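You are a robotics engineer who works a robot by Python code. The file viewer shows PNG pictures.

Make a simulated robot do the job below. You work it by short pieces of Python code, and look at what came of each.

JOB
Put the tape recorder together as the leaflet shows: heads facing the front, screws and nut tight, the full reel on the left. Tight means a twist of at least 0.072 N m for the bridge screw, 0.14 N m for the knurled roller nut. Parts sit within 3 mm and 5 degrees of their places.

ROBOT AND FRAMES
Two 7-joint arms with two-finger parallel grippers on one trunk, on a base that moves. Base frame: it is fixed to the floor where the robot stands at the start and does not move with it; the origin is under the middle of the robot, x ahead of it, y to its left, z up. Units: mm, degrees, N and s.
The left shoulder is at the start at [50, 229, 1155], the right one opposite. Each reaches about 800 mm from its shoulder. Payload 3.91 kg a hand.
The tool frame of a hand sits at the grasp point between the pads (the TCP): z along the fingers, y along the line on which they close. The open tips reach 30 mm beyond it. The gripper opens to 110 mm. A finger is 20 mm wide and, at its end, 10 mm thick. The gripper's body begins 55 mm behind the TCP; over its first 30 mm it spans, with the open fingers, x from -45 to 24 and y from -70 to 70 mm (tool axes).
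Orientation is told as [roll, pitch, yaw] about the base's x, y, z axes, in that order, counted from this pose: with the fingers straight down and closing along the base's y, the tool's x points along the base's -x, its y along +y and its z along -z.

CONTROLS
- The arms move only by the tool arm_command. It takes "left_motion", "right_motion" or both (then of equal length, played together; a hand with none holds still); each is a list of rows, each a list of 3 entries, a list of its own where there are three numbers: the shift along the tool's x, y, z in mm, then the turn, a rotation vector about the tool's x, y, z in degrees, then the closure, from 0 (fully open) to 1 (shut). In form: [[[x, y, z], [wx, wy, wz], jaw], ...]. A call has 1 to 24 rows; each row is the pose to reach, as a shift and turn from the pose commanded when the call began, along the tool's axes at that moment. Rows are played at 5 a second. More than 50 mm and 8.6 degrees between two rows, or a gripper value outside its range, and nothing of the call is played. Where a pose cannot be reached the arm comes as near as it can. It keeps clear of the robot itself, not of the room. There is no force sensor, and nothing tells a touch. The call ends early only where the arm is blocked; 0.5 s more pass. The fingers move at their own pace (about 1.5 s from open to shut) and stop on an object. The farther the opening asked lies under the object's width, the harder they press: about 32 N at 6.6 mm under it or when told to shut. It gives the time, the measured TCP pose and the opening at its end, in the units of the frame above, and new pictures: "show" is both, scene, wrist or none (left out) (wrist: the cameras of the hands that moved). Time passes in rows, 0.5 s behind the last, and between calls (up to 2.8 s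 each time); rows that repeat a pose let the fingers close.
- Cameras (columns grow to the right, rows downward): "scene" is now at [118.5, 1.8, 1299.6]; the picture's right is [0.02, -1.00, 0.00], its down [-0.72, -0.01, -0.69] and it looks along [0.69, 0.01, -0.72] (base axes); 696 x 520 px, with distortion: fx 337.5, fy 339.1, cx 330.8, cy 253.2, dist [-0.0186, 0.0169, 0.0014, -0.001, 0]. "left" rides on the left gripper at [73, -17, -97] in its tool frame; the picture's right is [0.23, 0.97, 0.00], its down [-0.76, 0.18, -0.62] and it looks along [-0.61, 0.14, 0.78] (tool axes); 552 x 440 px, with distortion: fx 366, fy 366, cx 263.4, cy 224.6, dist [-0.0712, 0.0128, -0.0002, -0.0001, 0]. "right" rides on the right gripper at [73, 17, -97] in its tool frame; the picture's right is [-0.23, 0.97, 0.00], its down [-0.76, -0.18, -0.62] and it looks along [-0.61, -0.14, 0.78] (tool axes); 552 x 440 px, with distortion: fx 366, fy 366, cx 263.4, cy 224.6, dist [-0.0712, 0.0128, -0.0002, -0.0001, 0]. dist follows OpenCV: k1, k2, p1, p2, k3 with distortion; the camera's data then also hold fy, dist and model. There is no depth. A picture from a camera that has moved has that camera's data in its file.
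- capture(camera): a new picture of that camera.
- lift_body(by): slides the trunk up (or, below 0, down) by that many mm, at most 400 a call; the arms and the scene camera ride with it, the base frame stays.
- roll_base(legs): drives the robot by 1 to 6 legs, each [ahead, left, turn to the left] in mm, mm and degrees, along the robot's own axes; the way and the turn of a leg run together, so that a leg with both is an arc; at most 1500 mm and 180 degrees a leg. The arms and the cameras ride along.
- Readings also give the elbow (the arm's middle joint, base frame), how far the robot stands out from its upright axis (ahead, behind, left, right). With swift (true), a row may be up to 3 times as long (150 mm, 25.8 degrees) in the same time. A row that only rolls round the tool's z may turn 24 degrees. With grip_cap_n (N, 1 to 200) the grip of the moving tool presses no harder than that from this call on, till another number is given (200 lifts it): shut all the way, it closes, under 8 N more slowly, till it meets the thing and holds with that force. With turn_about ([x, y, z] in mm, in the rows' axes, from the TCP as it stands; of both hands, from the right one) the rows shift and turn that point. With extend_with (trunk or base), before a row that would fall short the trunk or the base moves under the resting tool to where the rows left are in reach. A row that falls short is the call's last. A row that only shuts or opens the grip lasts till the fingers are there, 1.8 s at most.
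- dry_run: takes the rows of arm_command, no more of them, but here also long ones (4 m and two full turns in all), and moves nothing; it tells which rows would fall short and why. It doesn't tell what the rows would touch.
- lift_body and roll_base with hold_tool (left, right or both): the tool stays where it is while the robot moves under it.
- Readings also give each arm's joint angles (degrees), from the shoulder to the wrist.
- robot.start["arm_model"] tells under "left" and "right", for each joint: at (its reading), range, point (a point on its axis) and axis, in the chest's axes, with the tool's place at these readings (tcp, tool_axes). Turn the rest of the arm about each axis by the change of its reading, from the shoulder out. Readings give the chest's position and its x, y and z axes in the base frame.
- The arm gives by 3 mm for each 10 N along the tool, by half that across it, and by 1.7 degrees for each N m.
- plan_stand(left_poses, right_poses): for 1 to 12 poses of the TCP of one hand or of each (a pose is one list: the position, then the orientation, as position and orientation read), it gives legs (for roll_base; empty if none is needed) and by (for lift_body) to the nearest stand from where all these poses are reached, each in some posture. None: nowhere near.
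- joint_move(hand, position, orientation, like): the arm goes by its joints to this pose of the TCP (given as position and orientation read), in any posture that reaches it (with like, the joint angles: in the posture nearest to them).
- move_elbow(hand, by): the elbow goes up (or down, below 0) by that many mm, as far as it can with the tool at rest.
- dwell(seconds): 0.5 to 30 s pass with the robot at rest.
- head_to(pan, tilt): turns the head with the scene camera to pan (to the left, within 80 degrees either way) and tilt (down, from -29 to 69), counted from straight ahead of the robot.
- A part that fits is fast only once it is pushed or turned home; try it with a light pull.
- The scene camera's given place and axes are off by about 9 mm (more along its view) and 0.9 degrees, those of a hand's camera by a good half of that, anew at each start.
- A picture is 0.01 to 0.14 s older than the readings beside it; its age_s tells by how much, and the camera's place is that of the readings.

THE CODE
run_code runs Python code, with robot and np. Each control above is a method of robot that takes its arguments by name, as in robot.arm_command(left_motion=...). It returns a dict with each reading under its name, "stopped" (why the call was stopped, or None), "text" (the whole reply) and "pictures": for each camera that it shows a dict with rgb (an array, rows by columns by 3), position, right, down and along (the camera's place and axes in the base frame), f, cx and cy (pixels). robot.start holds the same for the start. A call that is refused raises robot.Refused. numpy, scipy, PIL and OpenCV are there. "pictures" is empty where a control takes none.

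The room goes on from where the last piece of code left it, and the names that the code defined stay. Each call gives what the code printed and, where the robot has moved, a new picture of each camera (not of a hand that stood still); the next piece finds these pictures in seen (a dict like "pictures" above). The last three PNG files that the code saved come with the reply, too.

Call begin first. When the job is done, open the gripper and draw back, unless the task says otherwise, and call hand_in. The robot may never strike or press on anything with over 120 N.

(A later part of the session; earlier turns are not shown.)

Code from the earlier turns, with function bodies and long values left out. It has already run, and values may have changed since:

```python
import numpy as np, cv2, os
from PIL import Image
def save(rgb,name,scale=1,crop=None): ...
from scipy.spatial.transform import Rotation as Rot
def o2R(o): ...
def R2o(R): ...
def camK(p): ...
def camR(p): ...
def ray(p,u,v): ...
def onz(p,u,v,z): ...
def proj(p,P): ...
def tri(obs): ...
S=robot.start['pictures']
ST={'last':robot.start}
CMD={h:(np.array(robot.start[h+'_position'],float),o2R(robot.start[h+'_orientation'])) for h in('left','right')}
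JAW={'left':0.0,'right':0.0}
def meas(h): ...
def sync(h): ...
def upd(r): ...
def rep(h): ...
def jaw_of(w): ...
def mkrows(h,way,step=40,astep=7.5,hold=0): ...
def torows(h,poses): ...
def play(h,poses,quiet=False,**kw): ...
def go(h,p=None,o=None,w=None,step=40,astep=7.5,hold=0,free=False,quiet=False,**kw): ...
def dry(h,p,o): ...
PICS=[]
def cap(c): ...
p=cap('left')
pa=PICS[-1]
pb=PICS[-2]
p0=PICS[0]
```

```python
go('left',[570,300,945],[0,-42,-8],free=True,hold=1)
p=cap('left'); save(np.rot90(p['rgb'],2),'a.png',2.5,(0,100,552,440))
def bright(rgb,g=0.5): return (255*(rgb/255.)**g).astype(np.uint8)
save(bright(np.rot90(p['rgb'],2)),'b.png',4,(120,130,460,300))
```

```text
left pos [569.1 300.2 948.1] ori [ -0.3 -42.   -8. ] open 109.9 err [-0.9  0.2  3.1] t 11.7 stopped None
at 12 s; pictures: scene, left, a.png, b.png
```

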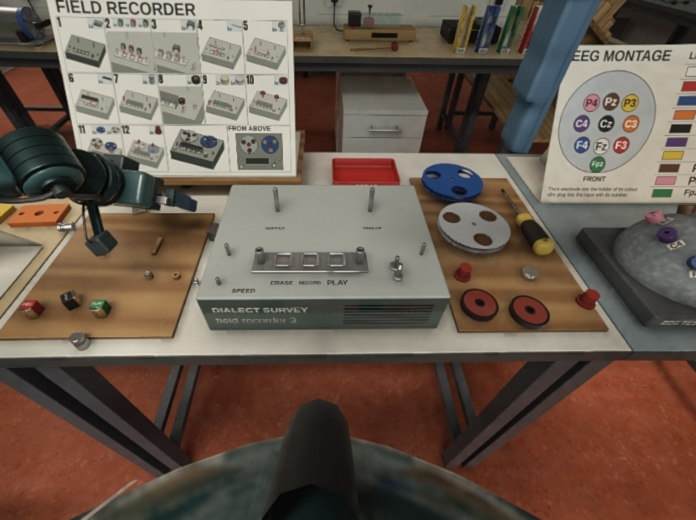

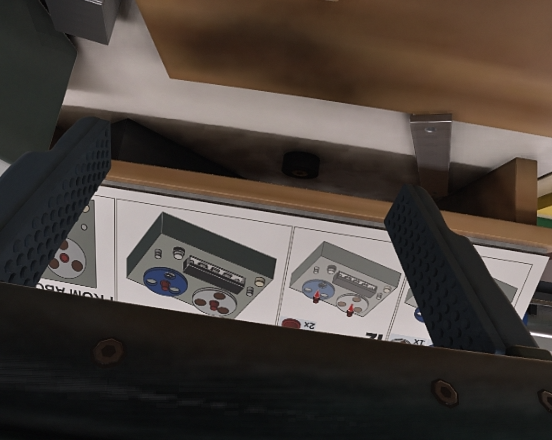

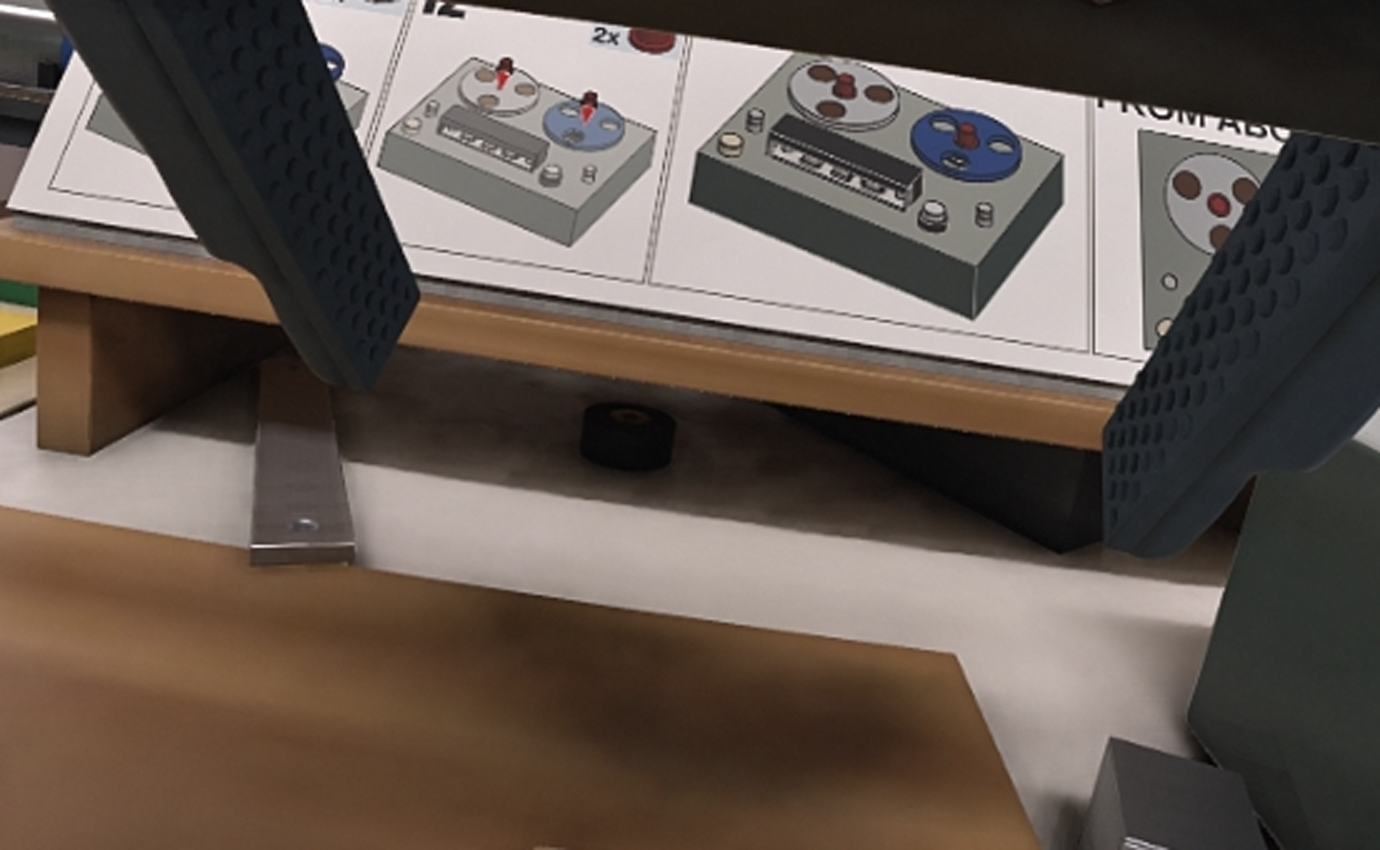

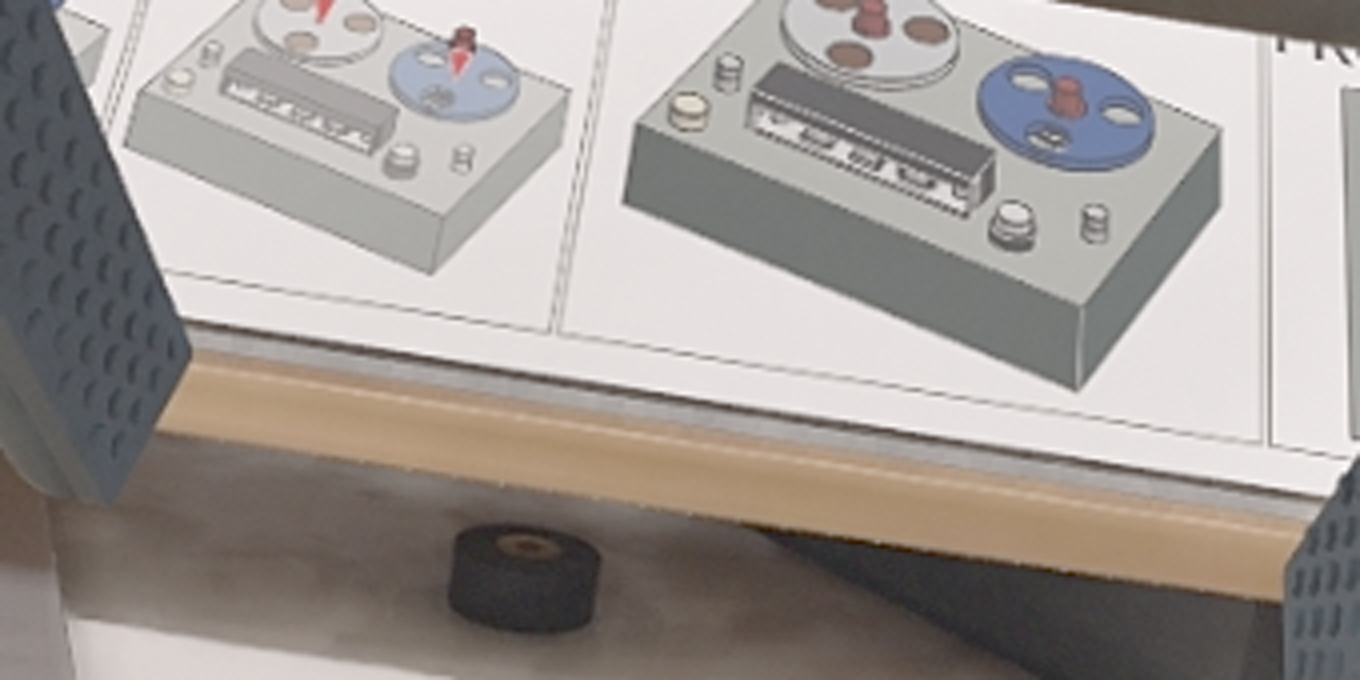

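```python
def fine(h,p,o=None,tol=0.35,atol=0.2,n=3,quiet=False,**kw):
    R=CMD[h][1] if o is None else (o2R(o) if np.ndim(o)==1 else o); p=np.array(p,float)
    for i in range(n):
        sync(h); mp,mR=CMD[h]
        ea=np.degrees(np.linalg.norm(Rot.from_matrix(mR.T@R).as_rotvec()))
        if np.linalg.norm(mp-p)<tol and ea<atol: break
        r=go(h,p,R,quiet=True,hold=1,**kw)
        if r['stopped']: break
    CMD[h]=(p,R)
    if not quiet: rep(h)
def montage(ps,name,cols=3,rot=True,rows=(0,340)):
    ims=[]
    for p in ps:
        im=p['rgb'][rows[0]:rows[1]] if p['cam']!='scene' else p['rgb']
        im=np.ascontiguousarray(np.rot90(im,2) if rot else im).copy()
        cv2.putText(im,str(p['id']),(5,20),0,0.7,(255,255,0),2); ims.append(im)
    while len(ims)%cols: ims.append(np.zeros_like(ims[0]))
    Image.fromarray(np.vstack([np.hstack(ims[i:i+cols]) for i in range(0,len(ims),cols)])).save(name)
go('left',[520,300,1060],[0,-15,-8],free=True)
calL=[]
for P,o in [([470,60,1060],[0,0,0]),([440,20,1040],[0,15,-8]),([400,100,1040],[0,-5,-35]),([420,140,1050],[-15,10,-60]),([440,-20,1050],[10,5,25]),([480,60,1120],[0,25,-8]),([500,330,1020],[0,20,-8]),([420,330,1000],[0,10,-8]),([450,250,1040],[10,15,20])]:
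    r=go('left',P,o,hold=2,free=True)
    if r['stopped']: break
    calL.append(cap('left'))
montage(calL,'a.png')
```

```text
left pos [ 521.5  300.3 1058.6] ori [  0.1 -15.1  -8.1] open 109.9 err [ 1.5  0.3 -1.4] t 12.9 stopped None
left pos [ 470.8   61.6 1059. ] ori [0.1 0.3 0.3] open 109.9 err [ 0.8  1.6 -1. ] t 14.9 stopped None
left pos [ 439.1   18.9 1041.5] ori [-0.1 14.8 -8.2] open 109.9 err [-0.9 -1.1  1.5] t 16.0 stopped None
left pos [ 400.3  101.3 1040.4] ori [  0.   -5.4 -35.2] open 109.9 err [0.3 1.3 0.4] t 17.5 stopped None
left pos [ 420.4  138.8 1051.6] ori [-15.3  10.2 -60. ] open 109.9 err [ 0.4 -1.2  1.6] t 19.2 stopped None
left pos [ 438.8  -19.7 1048.7] ori [10.2  4.8 25. ] open 109.9 err [-1.2  0.3 -1.3] t 22.3 stopped None
left pos [ 482.2   60.1 1119.4] ori [-0.3 25.  -8.2] open 109.9 err [ 2.2  0.1 -0.6] t 23.9 stopped None
left pos [ 497.6  331.2 1020.3] ori [ 0.1 20.  -7.9] open 109.9 err [-2.4  1.2  0.3] t 26.1 stopped None
left pos [420.2 327.8 999. ] ori [ 0.2  9.9 -8. ] open 109.9 err [ 0.2 -2.2 -1. ] t 27.3 stopped None
left pos [ 452.1  252.3 1041.3] ori [10.  15.5 20.1] open 109.9 err [2.1 2.3 1.3] t 28.6 stopped None
at 29 s; pictures: scene, left, a.png
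```

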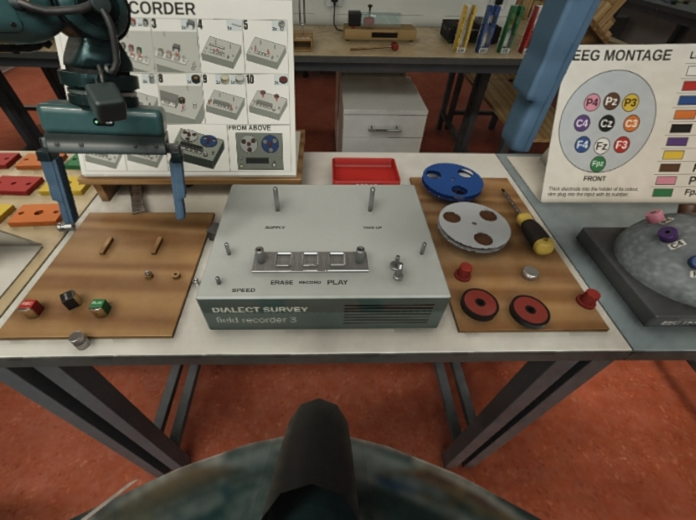

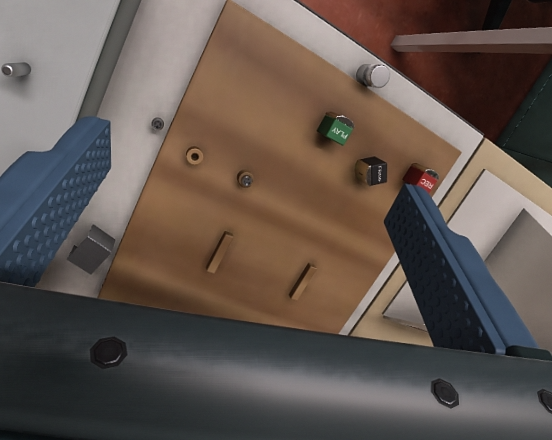

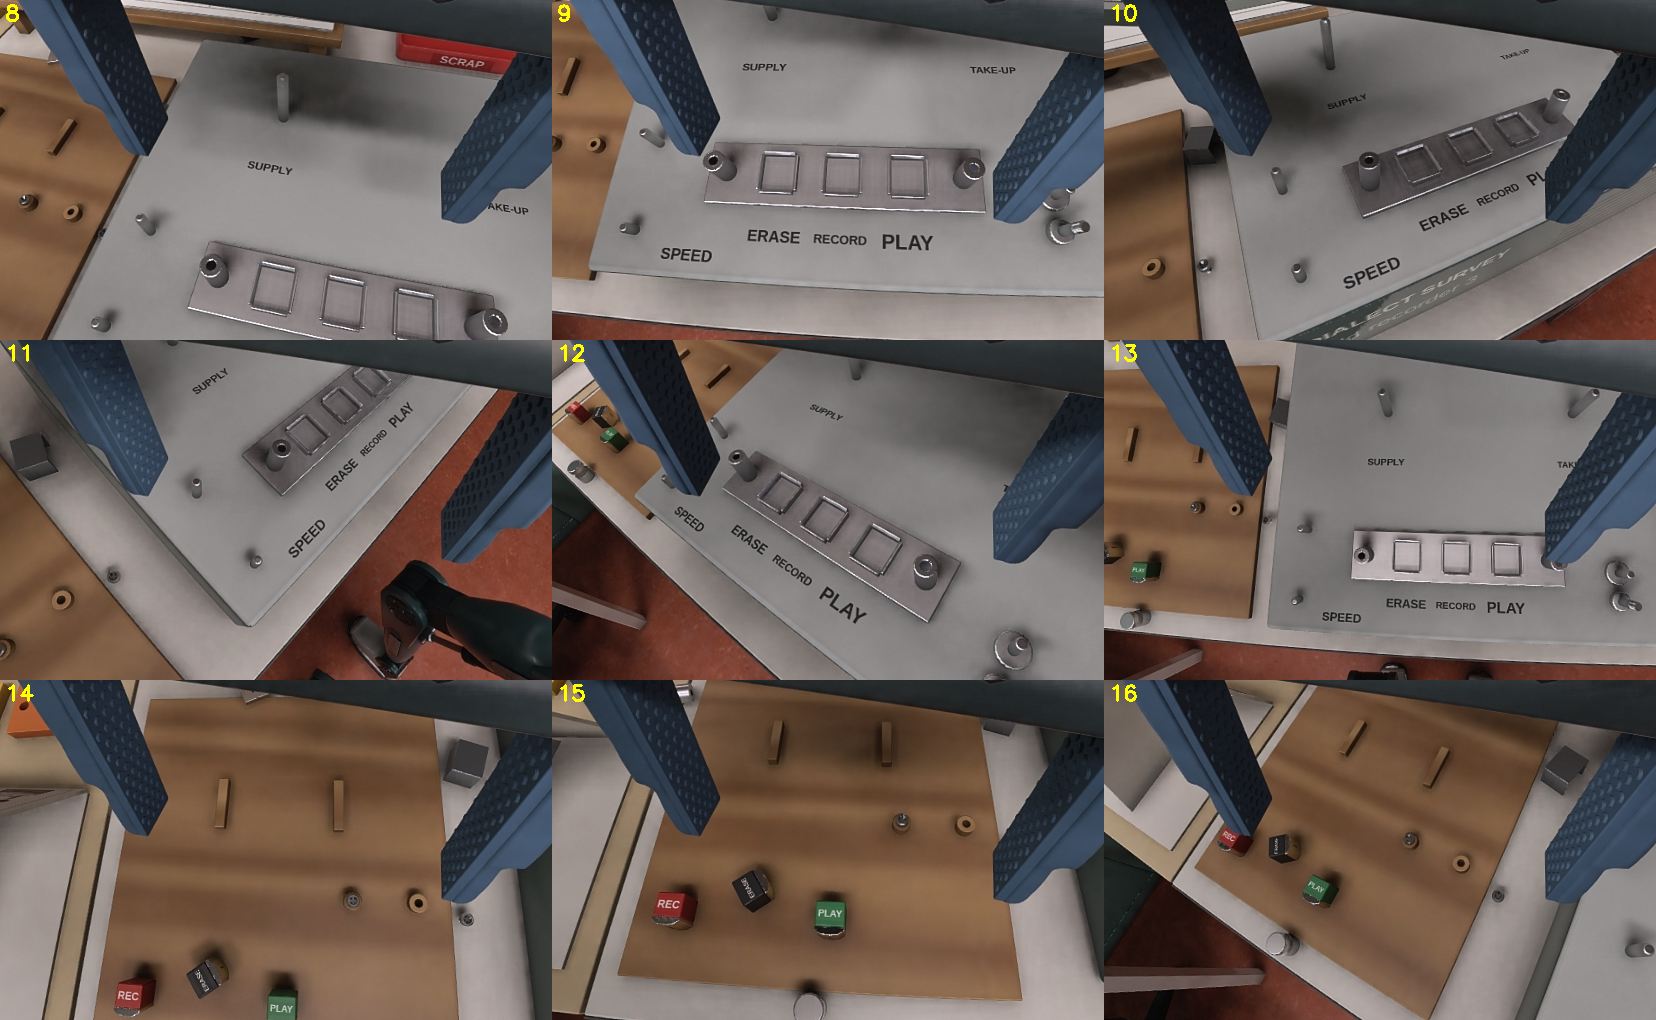

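```python
go('left',[420,330,1100],[0,10,0],free=True,quiet=True)
calR=[]
for P,o in [([470,-40,1060],[0,0,0]),([440,0,1040],[0,15,8]),([400,-80,1040],[0,-5,35]),([420,-120,1050],[15,10,60]),([440,40,1050],[-10,5,-25]),([480,-40,1120],[0,25,8]),([640,-260,1050],[0,20,8]),([520,-270,1030],[0,20,8]),([420,-270,1010],[0,10,8])]:
    r=go('right',P,o,hold=2,free=True)
    if r['stopped']: break
    calR.append(cap('right'))
montage(calR,'a.png')
```

```text
right pos [ 473.1  -40.8 1059.8] ori [-0.1  0.1  0. ] open 110.1 err [ 3.1 -0.8 -0.2] t 31.5 stopped None
right pos [ 437.6    1.4 1041. ] ori [ 0.2 15.   8.2] open 110.1 err [-2.4  1.4  1. ] t 32.5 stopped None
right pos [ 398.1  -80.  1039.7] ori [-0.1 -5.2 35. ] open 110.1 err [-1.9  0.  -0.3] t 34.3 stopped None
right pos [ 419.3 -122.3 1049.1] ori [14.9 10.1 59.9] open 110.1 err [-0.7 -2.3 -0.9] t 36.0 stopped None
right pos [ 440.6   40.7 1052.1] ori [-10.    5.  -25.4] open 110.1 err [0.6 0.7 2.1] t 38.9 stopped None
right pos [ 481.   -39.7 1118.4] ori [-0.1 25.1  8.3] open 110.1 err [ 1.   0.3 -1.6] t 40.7 stopped None
right pos [ 573.8 -169.3 1077.9] ori [ 0.  22.2  8.3] open 110.1 err [-66.2  90.7  27.9] t 42.1 stopped None
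right pos [ 518.7 -270.3 1028.4] ori [ 0.2 19.8  7.9] open 110.1 err [-1.3 -0.3 -1.6] t 43.6 stopped None
right pos [ 422.9 -268.  1012.1] ori [-0.3  9.6  7.9] open 110.1 err [2.9 2.  2.1] t 44.8 stopped None
at 45 s; pictures: scene, right, left, a.png
```

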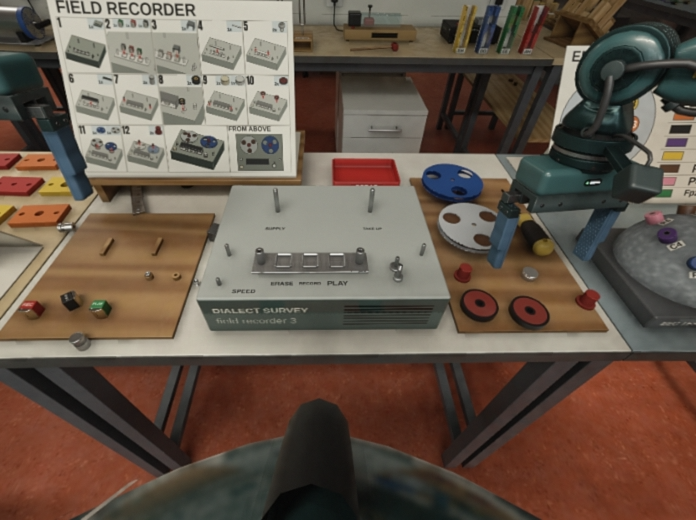

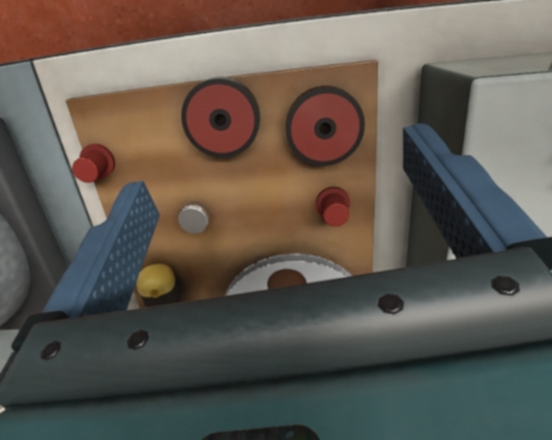

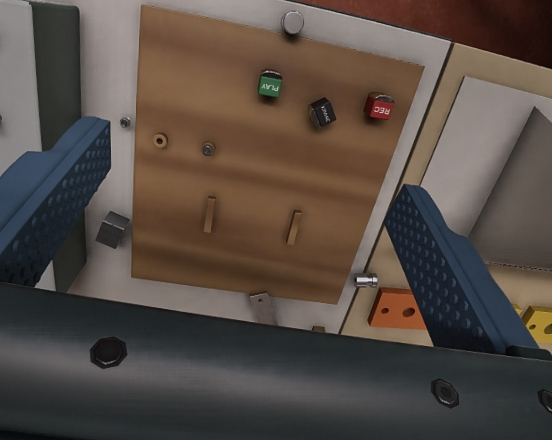

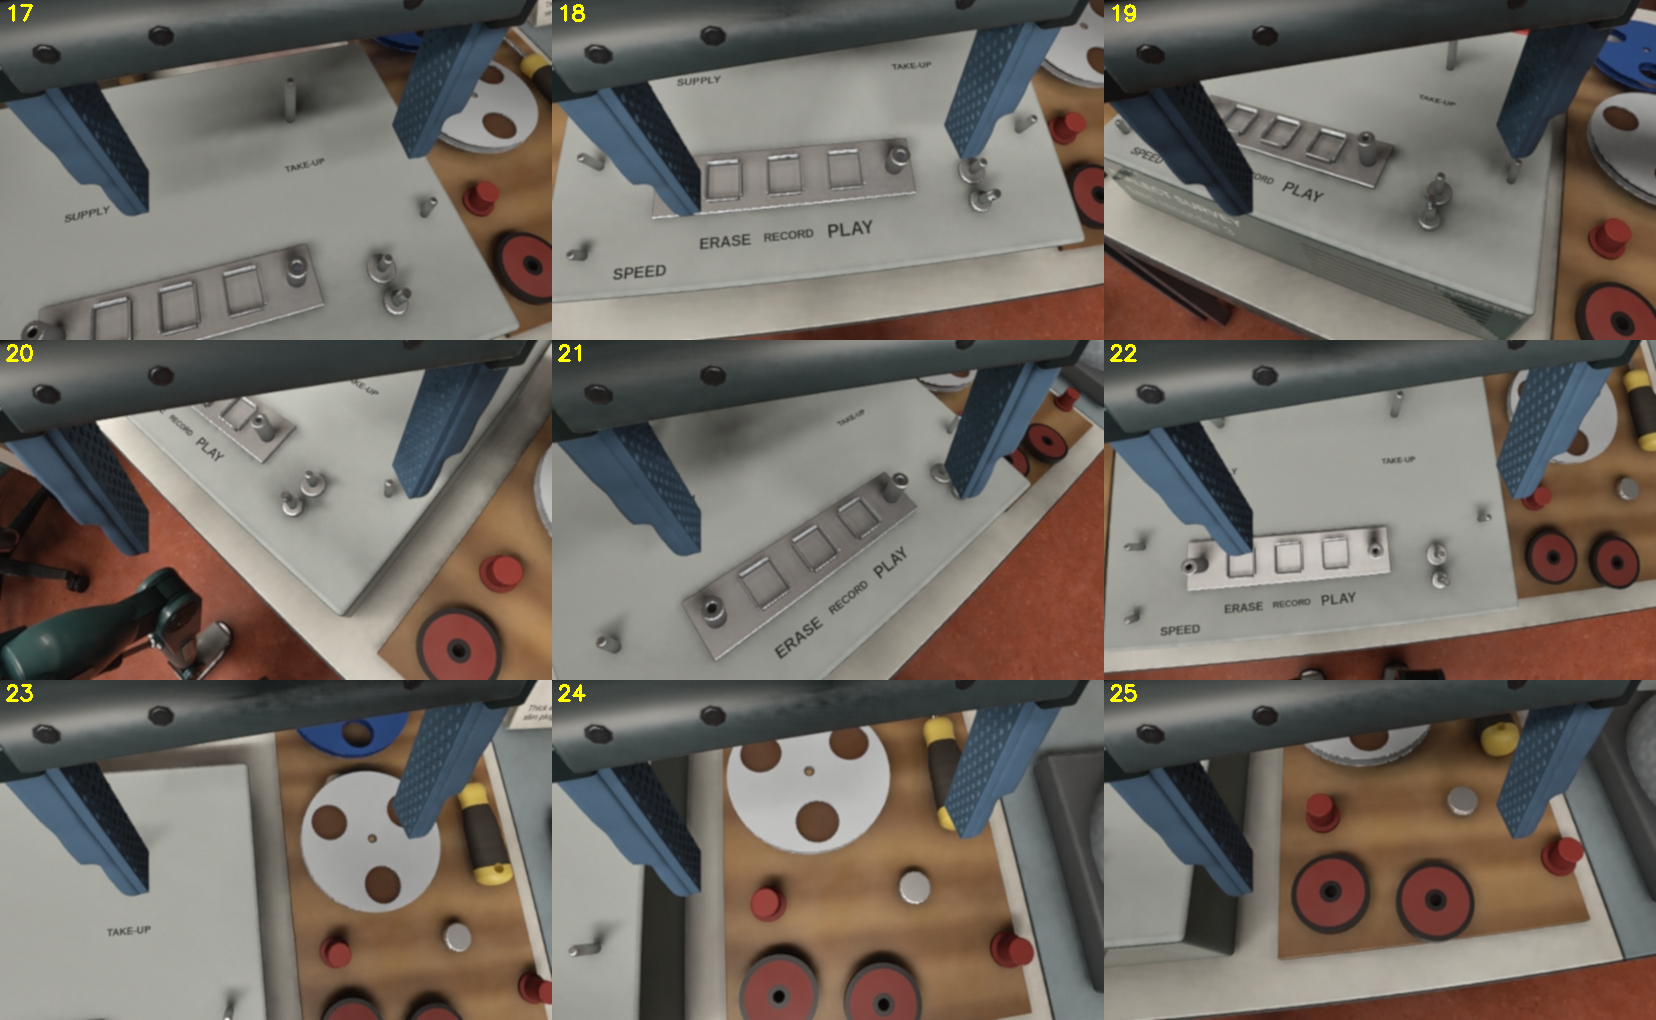

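```python
def play(h,poses,quiet=False,**kw):
    r=None
    for i in range(0,len(poses),20):
        ch=poses[i:i+20]
        r=upd(robot.arm_command(**{h+'_motion':torows(h,ch)},**kw))
        CMD[h]=(ch[-1][0],ch[-1][1]);JAW[h]=ch[-1][2]
        mp,mR=meas(h)
        ea=np.degrees(np.linalg.norm(Rot.from_matrix(mR.T@CMD[h][1]).as_rotvec()))
        extra=[l for l in r['text'].split('\n') if not l.startswith(('clock','left_','right_','trunk travel','robot x','stands out','chest ','head pan'))]
        if extra and any(e.strip() for e in extra): print('MSG',extra)
        if r['stopped'] or np.linalg.norm(mp-CMD[h][0])>15 or ea>6:
            print('STOPPED/SHORT',r['stopped'],mp-CMD[h][0],ea); r['stopped']=r['stopped'] or 'short'; sync(h); break
    if not quiet: rep(h)
    return r
def ortho(p,xr,yr,z,res=0.25):
    xs=np.arange(xr[1],xr[0],-res);ys=np.arange(yr[1],yr[0],-res)
    X,Y=np.meshgrid(xs,ys,indexing='ij');P=np.stack([X,Y,np.full_like(X,z)],-1).reshape(-1,3)
    C=(P-np.array(p['position']))@camR(p); x=C[:,0]/C[:,2];y=C[:,1]/C[:,2];r2=x*x+y*y;k1,k2,p1,p2,k3=p['dist']
    d=1+k1*r2+k2*r2*r2
    u=(x*d+2*p1*x*y+p2*(r2+2*x*x))*p['f']+p['cx'];v=(y*d+p1*(r2+2*y*y)+2*p2*x*y)*p['fy']+p['cy']
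    u[(C[:,2]<=0)|(r2>2)]=-100
    return cv2.remap(p['rgb'],u.reshape(X.shape).astype(np.float32),v.reshape(X.shape).astype(np.float32),cv2.INTER_CUBIC)
def m2o(mx,my,cols=3): # montage pixel -> (index, u, v)
    c=int(mx//552);r=int(my//340);return r*cols+c,551-(mx-552*c),339-(my-340*r)
def mo(ps,mx,my):
    i,u,v=m2o(mx,my);return (ps[i],u,v)
print(tri([mo(calL,773,237),mo(calL,1443,218),mo(calL,343,476),mo(calL,749,539),mo(calL,1406,604)]))
print(tri([mo(calR,850,229),mo(calR,1302,192),mo(calR,209,449),mo(calR,890,562),mo(calR,1338,598)]))
ims=[ortho(p,(380,560),(-160,200),925,0.66) for p in calL[:6]+calR[:6]]
Image.fromarray(np.vstack([np.hstack(ims[i:i+3]) for i in range(0,12,3)])).save('a.png')
```

```text
(array([408.2 ,  62.19, 933.23]), [1.78, 0.99, 1.61, 2.77, 0.24])
(array([414.72,  -9.91, 928.77]), [1.42, 0.25, 2.54, 3.08, 1.46])
at 45 s; pictures: a.png
```

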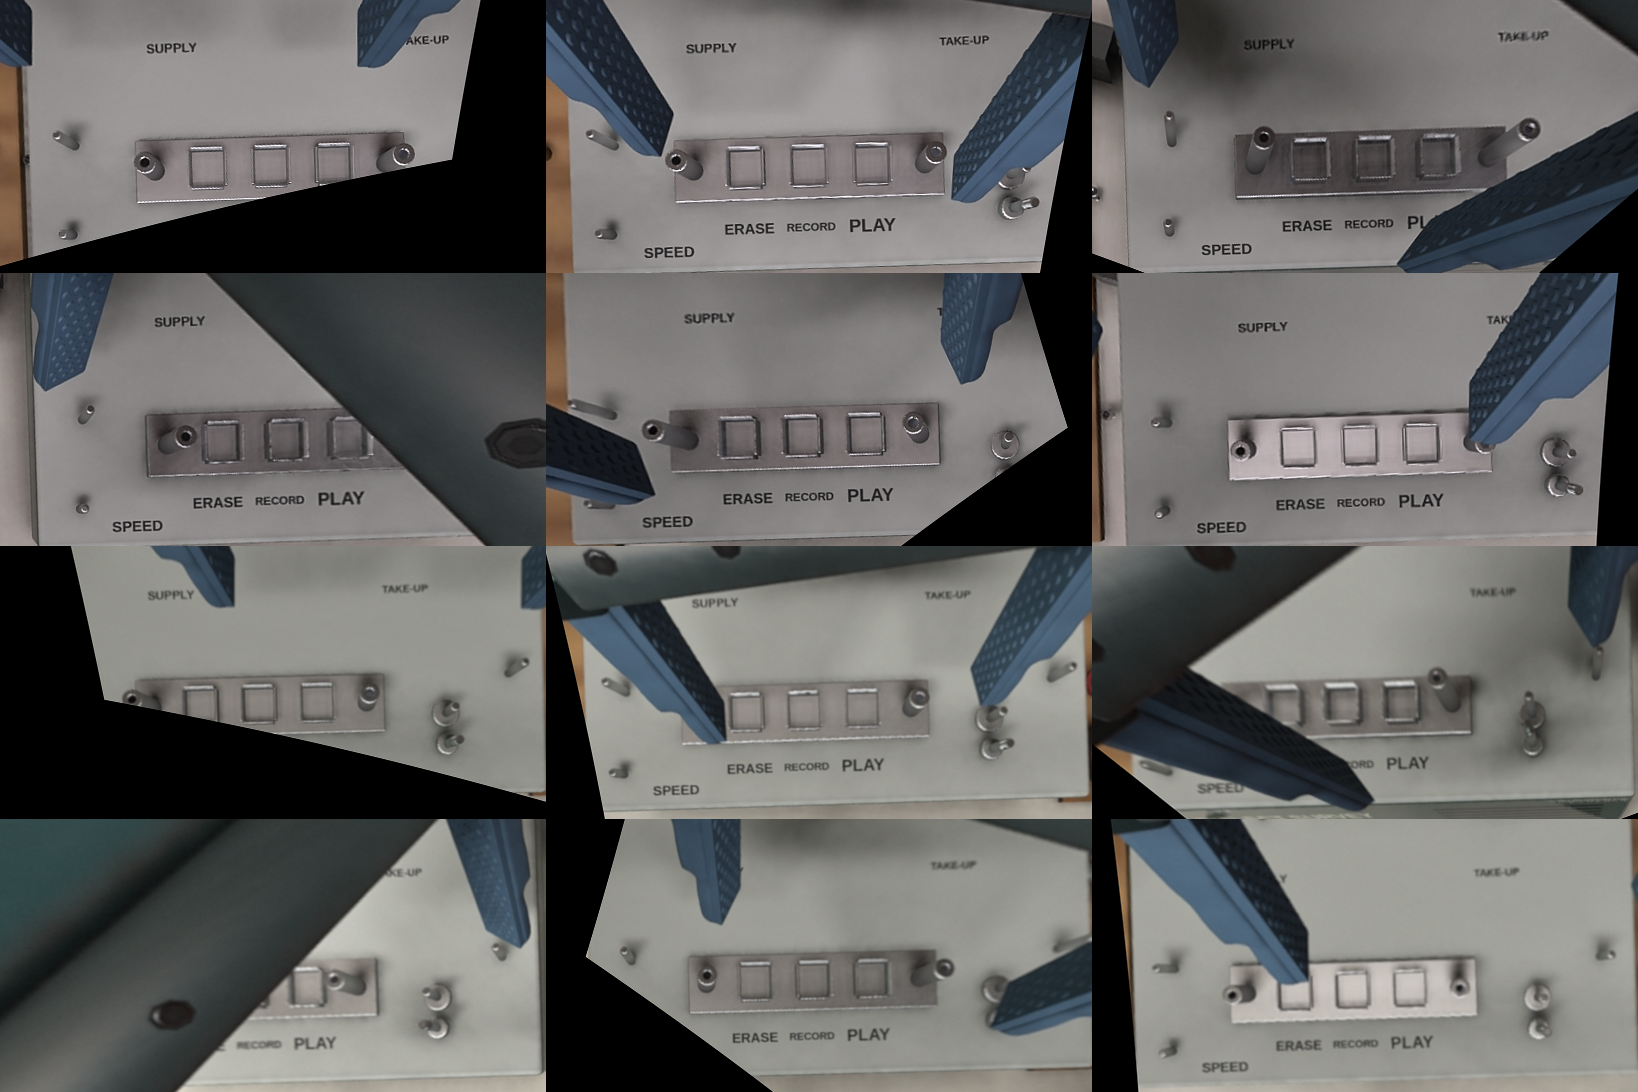

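```python
from scipy.optimize import least_squares
words={'SUPPLY':(165,48),'TAKEUP':(418,41),'SPEED':(123,252),'ERASE':(203,229),'RECORD':(265,227),'PLAY':(326,225)}
ZD=931.
ref=calL[1]
WP={}
for k,(c,r) in words.items():
    P=np.array([560-0.66*r,200-0.66*c,925]);u,v=proj(ref,P);WP[k]=onz(ref,u,v,ZD)
def gray(im): return cv2.cvtColor(im,cv2.COLOR_RGB2GRAY).astype(np.float32)
def matchw(p,P,T,z,s=14,res=0.2):
    I=gray(ortho(p,(P[0]-7-s,P[0]+7+s),(P[1]-19-s,P[1]+19+s),z,res))
    M=cv2.matchTemplate(I,T,cv2.TM_CCOEFF_NORMED);_,mx,_,(c,r)=cv2.minMaxLoc(M)
    if not(0<c<M.shape[1]-1 and 0<r<M.shape[0]-1): return None,0
    dc=0.5*(M[r,c-1]-M[r,c+1])/(M[r,c-1]-2*M[r,c]+M[r,c+1]);dr=0.5*(M[r-1,c]-M[r+1,c])/(M[r-1,c]-2*M[r,c]+M[r+1,c])
    Q=np.array([P[0]+s-(r+dr)*res,P[1]+s-(c+dc)*res,z]);return proj(p,Q),mx
TPL={k:gray(ortho(ref,(P[0]-7,P[0]+7),(P[1]-19,P[1]+19),ZD,0.2)) for k,P in WP.items()}
OBS=[]
for p in calL[:6]+calR[:7]:
    s=''
    for k,P in WP.items():
        uv,mx=matchw(p,P,TPL[k],ZD)
        if mx>0.75: OBS.append((p,k,uv)); s+=f' {k}:{mx:.2f}'
    print(p['id'],s)
def corr(p,d):
    q=dict(p);R=camR(p);R2=R@Rot.from_rotvec(np.radians(d[3:6])).as_matrix()
    q['position']=np.array(p['position'])+R@d[:3];q['right'],q['down'],q['along']=R2.T
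    if len(d)>6: q['f']=p['f']*(1+d[6]/100);q['fy']=p['fy']*(1+d[6]/100)
    return q
keys=list(WP)
def resid(x,usef=False):
    D={'left':x[:7],'right':x[7:14]};z=x[14];Pw={k:np.array([x[15+2*i],x[16+2*i],z]) for i,k in enumerate(keys)}
    r=[proj(corr(p,D[p['cam']]),Pw[k])-uv for p,k,uv in OBS]
    pri=np.r_[x[:3]/4,x[3:6]/0.6,x[6]/(0.5 if usef else 0.001),x[7:10]/4,x[10:13]/0.6,x[13]/(0.5 if usef else 0.001)]*0.5
    return np.r_[np.ravel(r),pri]
x0=np.r_[np.zeros(14),ZD,np.ravel([WP[k][:2] for k in keys])]
for uf in (False,True):
    sol=least_squares(resid,x0,args=(uf,));print(sol.x[:7],sol.x[7:14],sol.x[14]);rr=sol.fun[:-14].reshape(-1,2);print('rms',np.sqrt((rr**2).mean()))
    print(np.sqrt(np.diag(np.linalg.inv(sol.jac.T@sol.jac)))[:15]*0.5)
for (p,k,uv),e in zip(OBS,rr): print(p['id'],k,e,end=' | ')
```

```text
8  SUPPLY:0.95
9  SUPPLY:1.00 TAKEUP:1.00 SPEED:1.00 ERASE:1.00 RECORD:1.00 PLAY:1.00
10  SUPPLY:0.86 TAKEUP:0.83 SPEED:0.97 ERASE:0.97 RECORD:0.97
11  SUPPLY:0.95 SPEED:0.97 ERASE:0.98 RECORD:0.95 PLAY:0.96
12  SUPPLY:0.94 SPEED:0.97 ERASE:0.98 RECORD:0.98 PLAY:0.99
13  SUPPLY:0.96 SPEED:0.96 ERASE:0.96 RECORD:0.95 PLAY:0.97
17 
18 
19 
20 
21 
22 
23 
[ 3.7   2.73  8.42  0.46 -0.16 -0.06 -0.  ] [-0. -0.  0.  0.  0.  0. -0.] 934.619589429855
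rms 0.9470001684715639
[0.7  0.89 0.72 0.14 0.13 0.15 0.   4.   4.   4.   0.6  0.6  0.6  0.   0.49]
[ 3.59  2.7   9.11  0.44 -0.13 -0.07 -0.32] [-0.  0. -0.  0.  0.  0.  0.] 934.7095255859252
rms 0.9429955204014187
[0.71 0.89 1.13 0.14 0.14 0.15 0.41 4.   4.   4.   0.6  0.6  0.6  0.5  0.51]
8 SUPPLY [ 0.51 -2.37] | 9 SUPPLY [-1.27  1.02] | 9 TAKEUP [-0.84 -0.41] | 9 SPEED [-1.7   0.02] | 9 ERASE [-1.77  0.03] | 9 RECORD [-1.83  0.04] | 9 PLAY [-1.62  0.23] | 10 SUPPLY [1.19 0.39] | 10 TAKEUP [ 1.31 -0.34] | 10 SPEED [ 1.03 -0.33] | 10 ERASE [ 1.2  -0.27] | 10 RECORD [ 1.28 -0.23] | 11 SUPPLY [0.49 0.29] | 11 SPEED [ 0.21 -0.59] | 11 ERASE [ 0.12 -0.46] | 11 RECORD [ 0.05 -0.33] | 11 PLAY [ 0.15 -0.23] | 12 SUPPLY [1.11 0.73] | 12 SPEED [1.08 0.73] | 12 ERASE [1.29 0.72] | 12 RECORD [1.44 0.71] | 12 PLAY [1.69 1.06] | 13 SUPPLY [-1.21  0.19] | 13 SPEED [-1.21 -0.09] | 13 ERASE [-1.04 -0.21] | 13 RECORD [-0.95 -0.27] | 13 PLAY [-0.62 -0.14] |
at 45 s; pictures: none, as the robot has not moved
```

```python
DC={'left':sol.x[:7].copy(),'right':np.array([0,0,-8,0,0,0,0.])}
ZD=sol.x[14];WP={k:np.array([sol.x[15+2*i],sol.x[16+2*i],ZD]) for i,k in enumerate(keys)}
def C(p): return corr(p,DC[p['cam']]) if p['cam'] in DC else p
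for it in range(2):
    TPL={k:gray(ortho(C(ref),(P[0]-7,P[0]+7),(P[1]-19,P[1]+19),ZD,0.2)) for k,P in WP.items()}
    OBS=[]
    for p in calL[:6]+calR[:7]:
        s=''
        for k,P in WP.items():
            uv,mx=matchw(C(p),P,TPL[k],ZD)
            if mx>0.7: OBS.append((p,k,uv)); s+=f' {k}:{mx:.2f}'
        if it: print(p['id'],s)
    sol=least_squares(resid,x0,args=(False,));print(sol.x[:7],sol.x[7:14],sol.x[14]);rr=sol.fun[:-14].reshape(-1,2);print('rms',np.sqrt((rr**2).mean()))
    DC={'left':sol.x[:7].copy(),'right':sol.x[7:14].copy()};ZD=sol.x[14];WP={k:np.array([sol.x[15+2*i],sol.x[16+2*i],ZD]) for i,k in enumerate(keys)}
for (p,k,uv),e in zip(OBS,rr): print(p['id'],k,e,end=' | ')
print()
for p in calL[:4]+calR[:4]:
    print(p['tR'].T@(np.array(p['position'])-p['tp']), Rot.from_matrix(p['tR'].T@camR(p)).as_rotvec(degrees=True),p['age_s'])
```

```text
[ 2.58  2.73  6.55  0.45 -0.02 -0.21 -0.  ] [ -6.39   0.16 -12.14  -0.69   0.81   0.14   0.  ] 934.6109074706856
rms 0.854186221016754
8  SUPPLY:0.95
9  SUPPLY:1.00 TAKEUP:1.00 SPEED:1.00 ERASE:1.00 RECORD:1.00 PLAY:1.00
10  SUPPLY:0.85 TAKEUP:0.84 SPEED:0.98 ERASE:0.97 RECORD:0.96
11  SUPPLY:0.95 SPEED:0.98 ERASE:0.98 RECORD:0.96 PLAY:0.97
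12  SUPPLY:0.94 SPEED:0.97 ERASE:0.98 RECORD:0.98 PLAY:0.99
13  SUPPLY:0.96 SPEED:0.96 ERASE:0.96 RECORD:0.96 PLAY:0.98
17  SUPPLY:0.70 TAKEUP:0.84
18  TAKEUP:0.83 SPEED:0.94 ERASE:0.94 RECORD:0.92 PLAY:0.95
19  TAKEUP:0.70 PLAY:0.92
20  RECORD:0.76 PLAY:0.89
21  TAKEUP:0.75 ERASE:0.94 RECORD:0.90 PLAY:0.93
22  TAKEUP:0.77 SPEED:0.85 ERASE:0.85 RECORD:0.83 PLAY:0.91
23  TAKEUP:0.88
[ 2.51  2.63  6.59  0.44 -0.01 -0.22 -0.  ] [ -6.39   0.   -12.12  -0.72   0.8    0.11   0.  ] 934.5037545840165
rms 0.8490366028340144
8 SUPPLY [ 0.73 -1.88] | 9 SUPPLY [-1.76  0.99] | 9 TAKEUP [-1.34  0.01] | 9 SPEED [-2.16  0.01] | 9 ERASE [-2.21  0.18] | 9 RECORD [-1.89  0.29] | 9 PLAY [-1.6   0.29] | 10 SUPPLY [1.12 0.56] | 10 TAKEUP [ 1.3  -0.01] | 10 SPEED [ 1.12 -0.14] | 10 ERASE [ 1.31 -0.03] | 10 RECORD [ 1.68 -0.1 ] | 11 SUPPLY [0.25 0.29] | 11 SPEED [ 0.08 -0.65] | 11 ERASE [ 0.07 -0.43] | 11 RECORD [ 0.15 -0.4 ] | 11 PLAY [ 0.09 -0.37] | 12 SUPPLY [0.99 0.42] | 12 SPEED [1.39 0.2 ] | 12 ERASE [1.39 0.23] | 12 RECORD [1.66 0.38] | 12 PLAY [2.   0.55] | 13 SUPPLY [-1.17  0.42] | 13 SPEED [-0.95 -0.24] | 13 ERASE [-0.96 -0.22] | 13 RECORD [-0.71 -0.21] | 13 PLAY [-0.5  -0.25] | 17 SUPPLY [ 0.49 -0.41] | 17 TAKEUP [ 1.13 -0.46] | 18 TAKEUP [-0.39  0.15] | 18 SPEED [0.08 0.24] | 18 ERASE [-0.17  0.4 ] | 18 RECORD [-0.11  0.39] | 18 PLAY [-0.25  0.39] | 19 TAKEUP [0.31 0.75] | 19 PLAY [0.45 1.58] | 20 RECORD [-0.41 -1.26] | 20 PLAY [-0.29 -0.99] | 21 TAKEUP [-0.07 -0.56] | 21 ERASE [-0.01 -0.96] | 21 RECORD [-0.33 -0.65] | 21 PLAY [-0.58 -0.45] | 22 TAKEUP [0.13 1.13] | 22 SPEED [0.42 0.3 ] | 22 ERASE [0.24 0.54] | 22 RECORD [0.25 0.65] | 22 PLAY [0.15 0.7 ] | 23 TAKEUP [-0.87 -1.28] | 
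[ 71.12 -18.26 -99.16] [-32.47 -25.93  73.95] 0.052
[ 73.64 -15.2  -98.12] [-32.43 -25.72  73.85] 0.022
[ 73.06 -17.92 -98.01] [-32.47 -25.78  73.78] 0.027
[ 74.36 -17.45 -97.34] [-32.62 -25.57  73.72] 0.025
[ 72.67  17.73 -97.4 ] [-27.48 -34.61  98.87] 0.023
[ 71.77  17.42 -96.97] [-27.41 -34.5   98.73] 0.042
[ 72.53  17.   -96.8 ] [-27.31 -34.74  98.74] 0.031
[ 70.82  15.64 -97.88] [-27.47 -34.54  98.67] 0.036
at 45 s; pictures: none, as the robot has not moved
```

```python
def deckshift(p,ks=None):
    # mean apparent shift of the deck words (apparent - model), in mm
    e=[]
    for k,P in WP.items():
        uv,mx=matchw(C(p),P,TPL[k],ZD,s=6)
        if mx>0.8: e.append(onz(C(p),uv[0],uv[1],ZD)-P)
    return np.mean(e,0)[:2],len(e)
go('left',[440,40,1040],[0,15,-8],hold=2)
T1=[]
for d in [(0,0,0),(0,2,0),(0,4,0),(0,6,0),(2,6,0),(4,6,0),(4,4,0),(4,2,0),(4,0,0),(2,0,0),(0,0,0),(0,0,0)]:
    r=go('left',np.array([440,40,1040])+d,quiet=True,show='wrist')
    q=r['pictures']['left'];q['cam']='left'
    p=cap('left');T1.append((d,p,r))
    s,n=deckshift(p)
    print(d,'read-cmd',p['tp']-CMD['left'][0],'cam(show)-cmd',q['position']-CMD['left'][0],'cam(cap)-cmd',p['position']-CMD['left'][0],'true-cmd',p['position'][:2]-s-CMD['left'][0][:2],r['left_orientation'])
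```

```text
MSG ["left joints allow a turn about the tool's z of: [50.0, -320.0]"]
left pos [ 436.5   39.8 1041.6] ori [ 0.1 14.8 -7.7] open 109.9 err [-3.5 -0.2  1.6] t 46.9 stopped None
MSG ["left joints allow a turn about the tool's z of: [50.0, -320.0]"]
(0, 0, 0) read-cmd [-3.4 -0.5  1.7] cam(show)-cmd [-52.9 -12.4 114.6] cam(cap)-cmd [-52.9 -12.4 114.6] true-cmd [-52.49 -11.9 ] [0.1, 14.7, -7.7]
MSG ["left joints allow a turn about the tool's z of: [50.0, -320.0]"]
(0, 2, 0) read-cmd [-2.9 -2.1  1.2] cam(show)-cmd [-50.5 -12.3 114.9] cam(cap)-cmd [-50.5 -12.3 114.9] true-cmd [-51.32 -12.63] [0.1, 14.7, -7.7]
MSG ["left joints allow a turn about the tool's z of: [50.0, -320.0]"]
(0, 4, 0) read-cmd [-1.1 -0.1  2. ] cam(show)-cmd [-49.  -12.2 113.9] cam(cap)-cmd [-49.  -12.2 113.9] true-cmd [-50.18 -11.59] [0.2, 14.7, -8.1]
MSG ["left joints allow a turn about the tool's z of: [50.0, -320.0]"]
(0, 6, 0) read-cmd [-2.  -2.4  1.2] cam(show)-cmd [-50.2 -12.5 115.3] cam(cap)-cmd [-50.2 -12.5 115.3] true-cmd [-50.22 -12.85] [0.2, 14.7, -8.1]
MSG ["left joints allow a turn about the tool's z of: [50.0, -320.0]"]
(2, 6, 0) read-cmd [-2.4 -0.5  0.8] cam(show)-cmd [-50.3 -11.2 113.6] cam(cap)-cmd [-50.3 -11.2 113.6] true-cmd [-50.19 -11.19] [0.2, 14.8, -8.2]
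MSG ["left joints allow a turn about the tool's z of: [50.0, -320.0]"]
(4, 6, 0) read-cmd [-1.5 -0.9 -0.1] cam(show)-cmd [-49.5 -12.  114.8] cam(cap)-cmd [-49.5 -12.  114.8] true-cmd [-50.15 -11.94] [0.2, 14.8, -8.2]
MSG ["left joints allow a turn about the tool's z of: [50.0, -320.0]"]
(4, 4, 0) read-cmd [-2.2 -0.3  0.7] cam(show)-cmd [-50.8 -11.6 114.5] cam(cap)-cmd [-50.8 -11.6 114.5] true-cmd [-50.41 -11.62] [0.2, 14.7, -8.2]
MSG ["left joints allow a turn about the tool's z of: [50.0, -320.0]"]
(4, 2, 0) read-cmd [-1.5  0.6  0.5] cam(show)-cmd [-50.2 -11.3 114.2] cam(cap)-cmd [-50.2 -11.3 114.2] true-cmd [-50.5  -12.09] [0.2, 14.7, -8.1]
MSG ["left joints allow a turn about the tool's z of: [50.0, -320.0]"]
(4, 0, 0) read-cmd [-1.8 -1.8 -1.5] cam(show)-cmd [-50.5 -11.  112.1] cam(cap)-cmd [-50.5 -11.  112.1] true-cmd [-50.09 -12.14] [0.2, 14.8, -8.2]
MSG ["left joints allow a turn about the tool's z of: [50.0, -320.0]"]
(2, 0, 0) read-cmd [-1.4 -1.4 -0.8] cam(show)-cmd [-49.7 -12.4 111.7] cam(cap)-cmd [-49.7 -12.4 111.7] true-cmd [-50.57 -11.77] [0.2, 14.7, -8.2]
MSG ["left joints allow a turn about the tool's z of: [50.0, -320.0]"]
(0, 0, 0) read-cmd [-1.8 -1.2  0.4] cam(show)-cmd [-49.2 -11.6 112.7] cam(cap)-cmd [-49.2 -11.6 112.7] true-cmd [-49.71 -12.03] [0.2, 14.7, -8.1]
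MSG ["left joints allow a turn about the tool's z of: [50.0, -320.0]"]
(0, 0, 0) read-cmd [-1.8 -1.1  0.4] cam(show)-cmd [-49.2 -11.6 112.7] cam(cap)-cmd [-49.2 -11.6 112.7] true-cmd [-49.76 -11.98] [0.2, 14.7, -8.2]
at 52 s; pictures: scene, left
```

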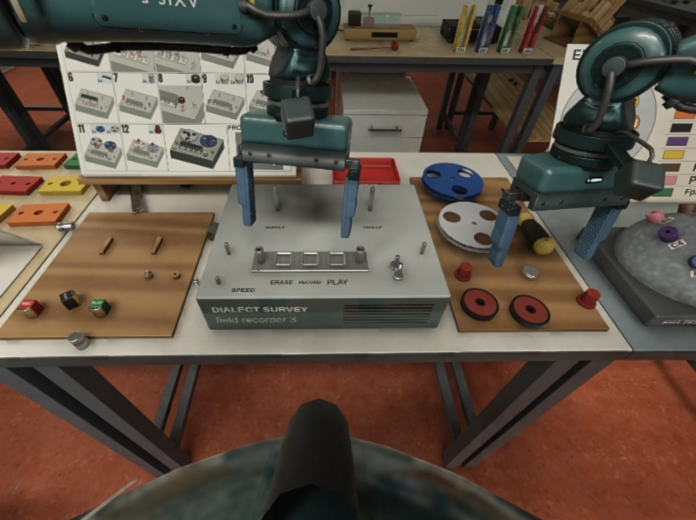

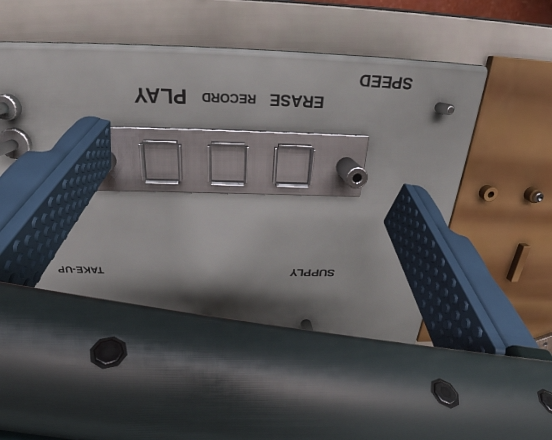

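```python
# nominal camera mounts
MNT={}
for h,ps in (('left',[p for p in PICS if p['cam']=='left']),('right',[p for p in PICS if p['cam']=='right'])):
    Rm=Rot.from_matrix([p['tR'].T@camR(p) for p in ps]).mean().as_matrix()
    t=np.array([p['tR'].T@(np.array(p['position'])-p['tp']) for p in ps]);print(h,t.mean(0),t.std(0),np.std([Rot.from_matrix(Rm.T@p['tR'].T@camR(p)).as_rotvec(degrees=True) for p in ps],0))
    MNT[h]=(np.array([73,-17 if h=='left' else 17,-97.]),Rm)
VAR={'left':4.,'right':4.}
def play(h,poses,quiet=False,filt=True,**kw):
    r=None
    for i in range(0,len(poses),20):
        ch=poses[i:i+20];pprev=CMD[h]
        r=upd(robot.arm_command(**{h+'_motion':torows(h,ch)},**kw))
        CMD[h]=(ch[-1][0],ch[-1][1]);JAW[h]=ch[-1][2]
        mp,mR=meas(h)
        ea=np.degrees(np.linalg.norm(Rot.from_matrix(mR.T@CMD[h][1]).as_rotvec()))
        extra=[l for l in r['text'].split('\n') if l.strip() and 'joints allow a turn' not in l and not l.startswith(('clock','left_','right_','trunk travel','robot x','stands out','chest ','head pan'))]
        if extra: print('MSG',extra)
        if r['stopped'] or np.linalg.norm(mp-CMD[h][0])>15 or ea>6:
            print('STOPPED/SHORT',r['stopped'],mp-CMD[h][0],ea); r['stopped']=r['stopped'] or 'short'; sync(h); break
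    if not quiet: rep(h)
    return r
def go(h,p=None,o=None,w=None,step=40,astep=7.5,hold=0,quiet=False,**kw):
    R=None if o is None else (o2R(o) if np.ndim(o)==1 else o)
    return play(h,mkrows(h,[(p,R,None if w is None else jaw_of(w))],step,astep,hold),quiet=quiet,**kw)
def cap(c):
    r=robot.capture(camera=c); p=dict(r['pictures'][c]); p['cam']=c
    if c!='scene': p['tp'],p['tR']=meas(c); p['open']=ST['last'][c+'_opening']; p['cmd']=CMD[c]
    p['id']=len(PICS);PICS.append(p); return p
def toolpose(p):
    h=p['cam'];t,Rm=MNT[h];Rc=camR(p)@Rm.T
    R=Rot.from_matrix([Rc,p['tR']]).mean().as_matrix()
    return (p['tp']+np.array(p['position'])-R@t)/2,R
def E(p,tp=None,R=None):
    h=p['cam']
    if h=='scene': return p
    a,b=toolpose(p); tp=a if tp is None else tp; R=b if R is None else R
    t,Rm=MNT[h];q=dict(p);q['position']=tp+R@t;q['right'],q['down'],q['along']=(R@Rm).T
    return q
def C(p,**k): return corr(E(p,**k),DC[p['cam']]) if p['cam'] in DC else p
def rebias(h,ps):
    # shift the command estimate by the mean error seen in these free-air pictures
    e=np.mean([toolpose(p)[0]-p['cmd'][0] for p in ps],0)
    er=np.mean([Rot.from_matrix(toolpose(p)[1]@p['cmd'][1].T).as_rotvec() for p in ps],0)
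    CMD[h]=(CMD[h][0]+e,Rot.from_rotvec(er).as_matrix()@CMD[h][1]);print('rebias',e,np.degrees(er))
rebias('left',[t[1] for t in T1 if t[1].setdefault('cmd',(np.array([440,40,1040.])+t[0],o2R([0,15,-8])))][2:])
go('left',[420,330,1100],[0,10,0],quiet=True)
sync('right')
V=[]
for P,o in [([560,-270,1030],[0,0,8]),([640,-250,1030],[0,-5,8]),([660,-100,1060],[0,0,8]),([600,-130,1020],[-10,0,-40]),([450,-260,960],[0,-30,8]),([560,-330,1010],[0,5,30])]:
    r=go('right',P,o,hold=1)
    if r['stopped']: break
    V.append(cap('right'))
montage(V,'a.png')
```

```text
left [ 73.21 -16.98 -97.71] [0.91 1.07 0.76] [0.08 0.09 0.07]
right [ 72.12  17.56 -97.49] [0.96 0.99 0.87] [0.08 0.11 0.07]
rebias [-1.8  -1.01  0.81] [ 0.15 -0.32 -0.2 ]
right pos [ 559.6 -269.  1030.4] ori [0.1 0.2 8. ] open 110.1 err [-0.4  1.   0.4] t 55.9 stopped None
right pos [ 639.8 -249.8 1029. ] ori [-0.1 -4.7  8. ] open 110.1 err [-0.2  0.2 -1. ] t 57.0 stopped None
MSG ['right hand out of reach, approached as far as the arm can: row 3 (row 3: joint 7 at its end (1 is at the shoulder); short by 6.0 mm and 0.0 degrees)']
STOPPED/SHORT None [ -8.5 -42.6  -9.4] 1.5033294478708863
right pos [ 651.5 -142.6 1050.6] ori [ 0.  -1.5  8.1] open 110.1 err [0. 0. 0.] t 58.5 stopped short
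at 58 s; pictures: scene, right, left, a.png
```

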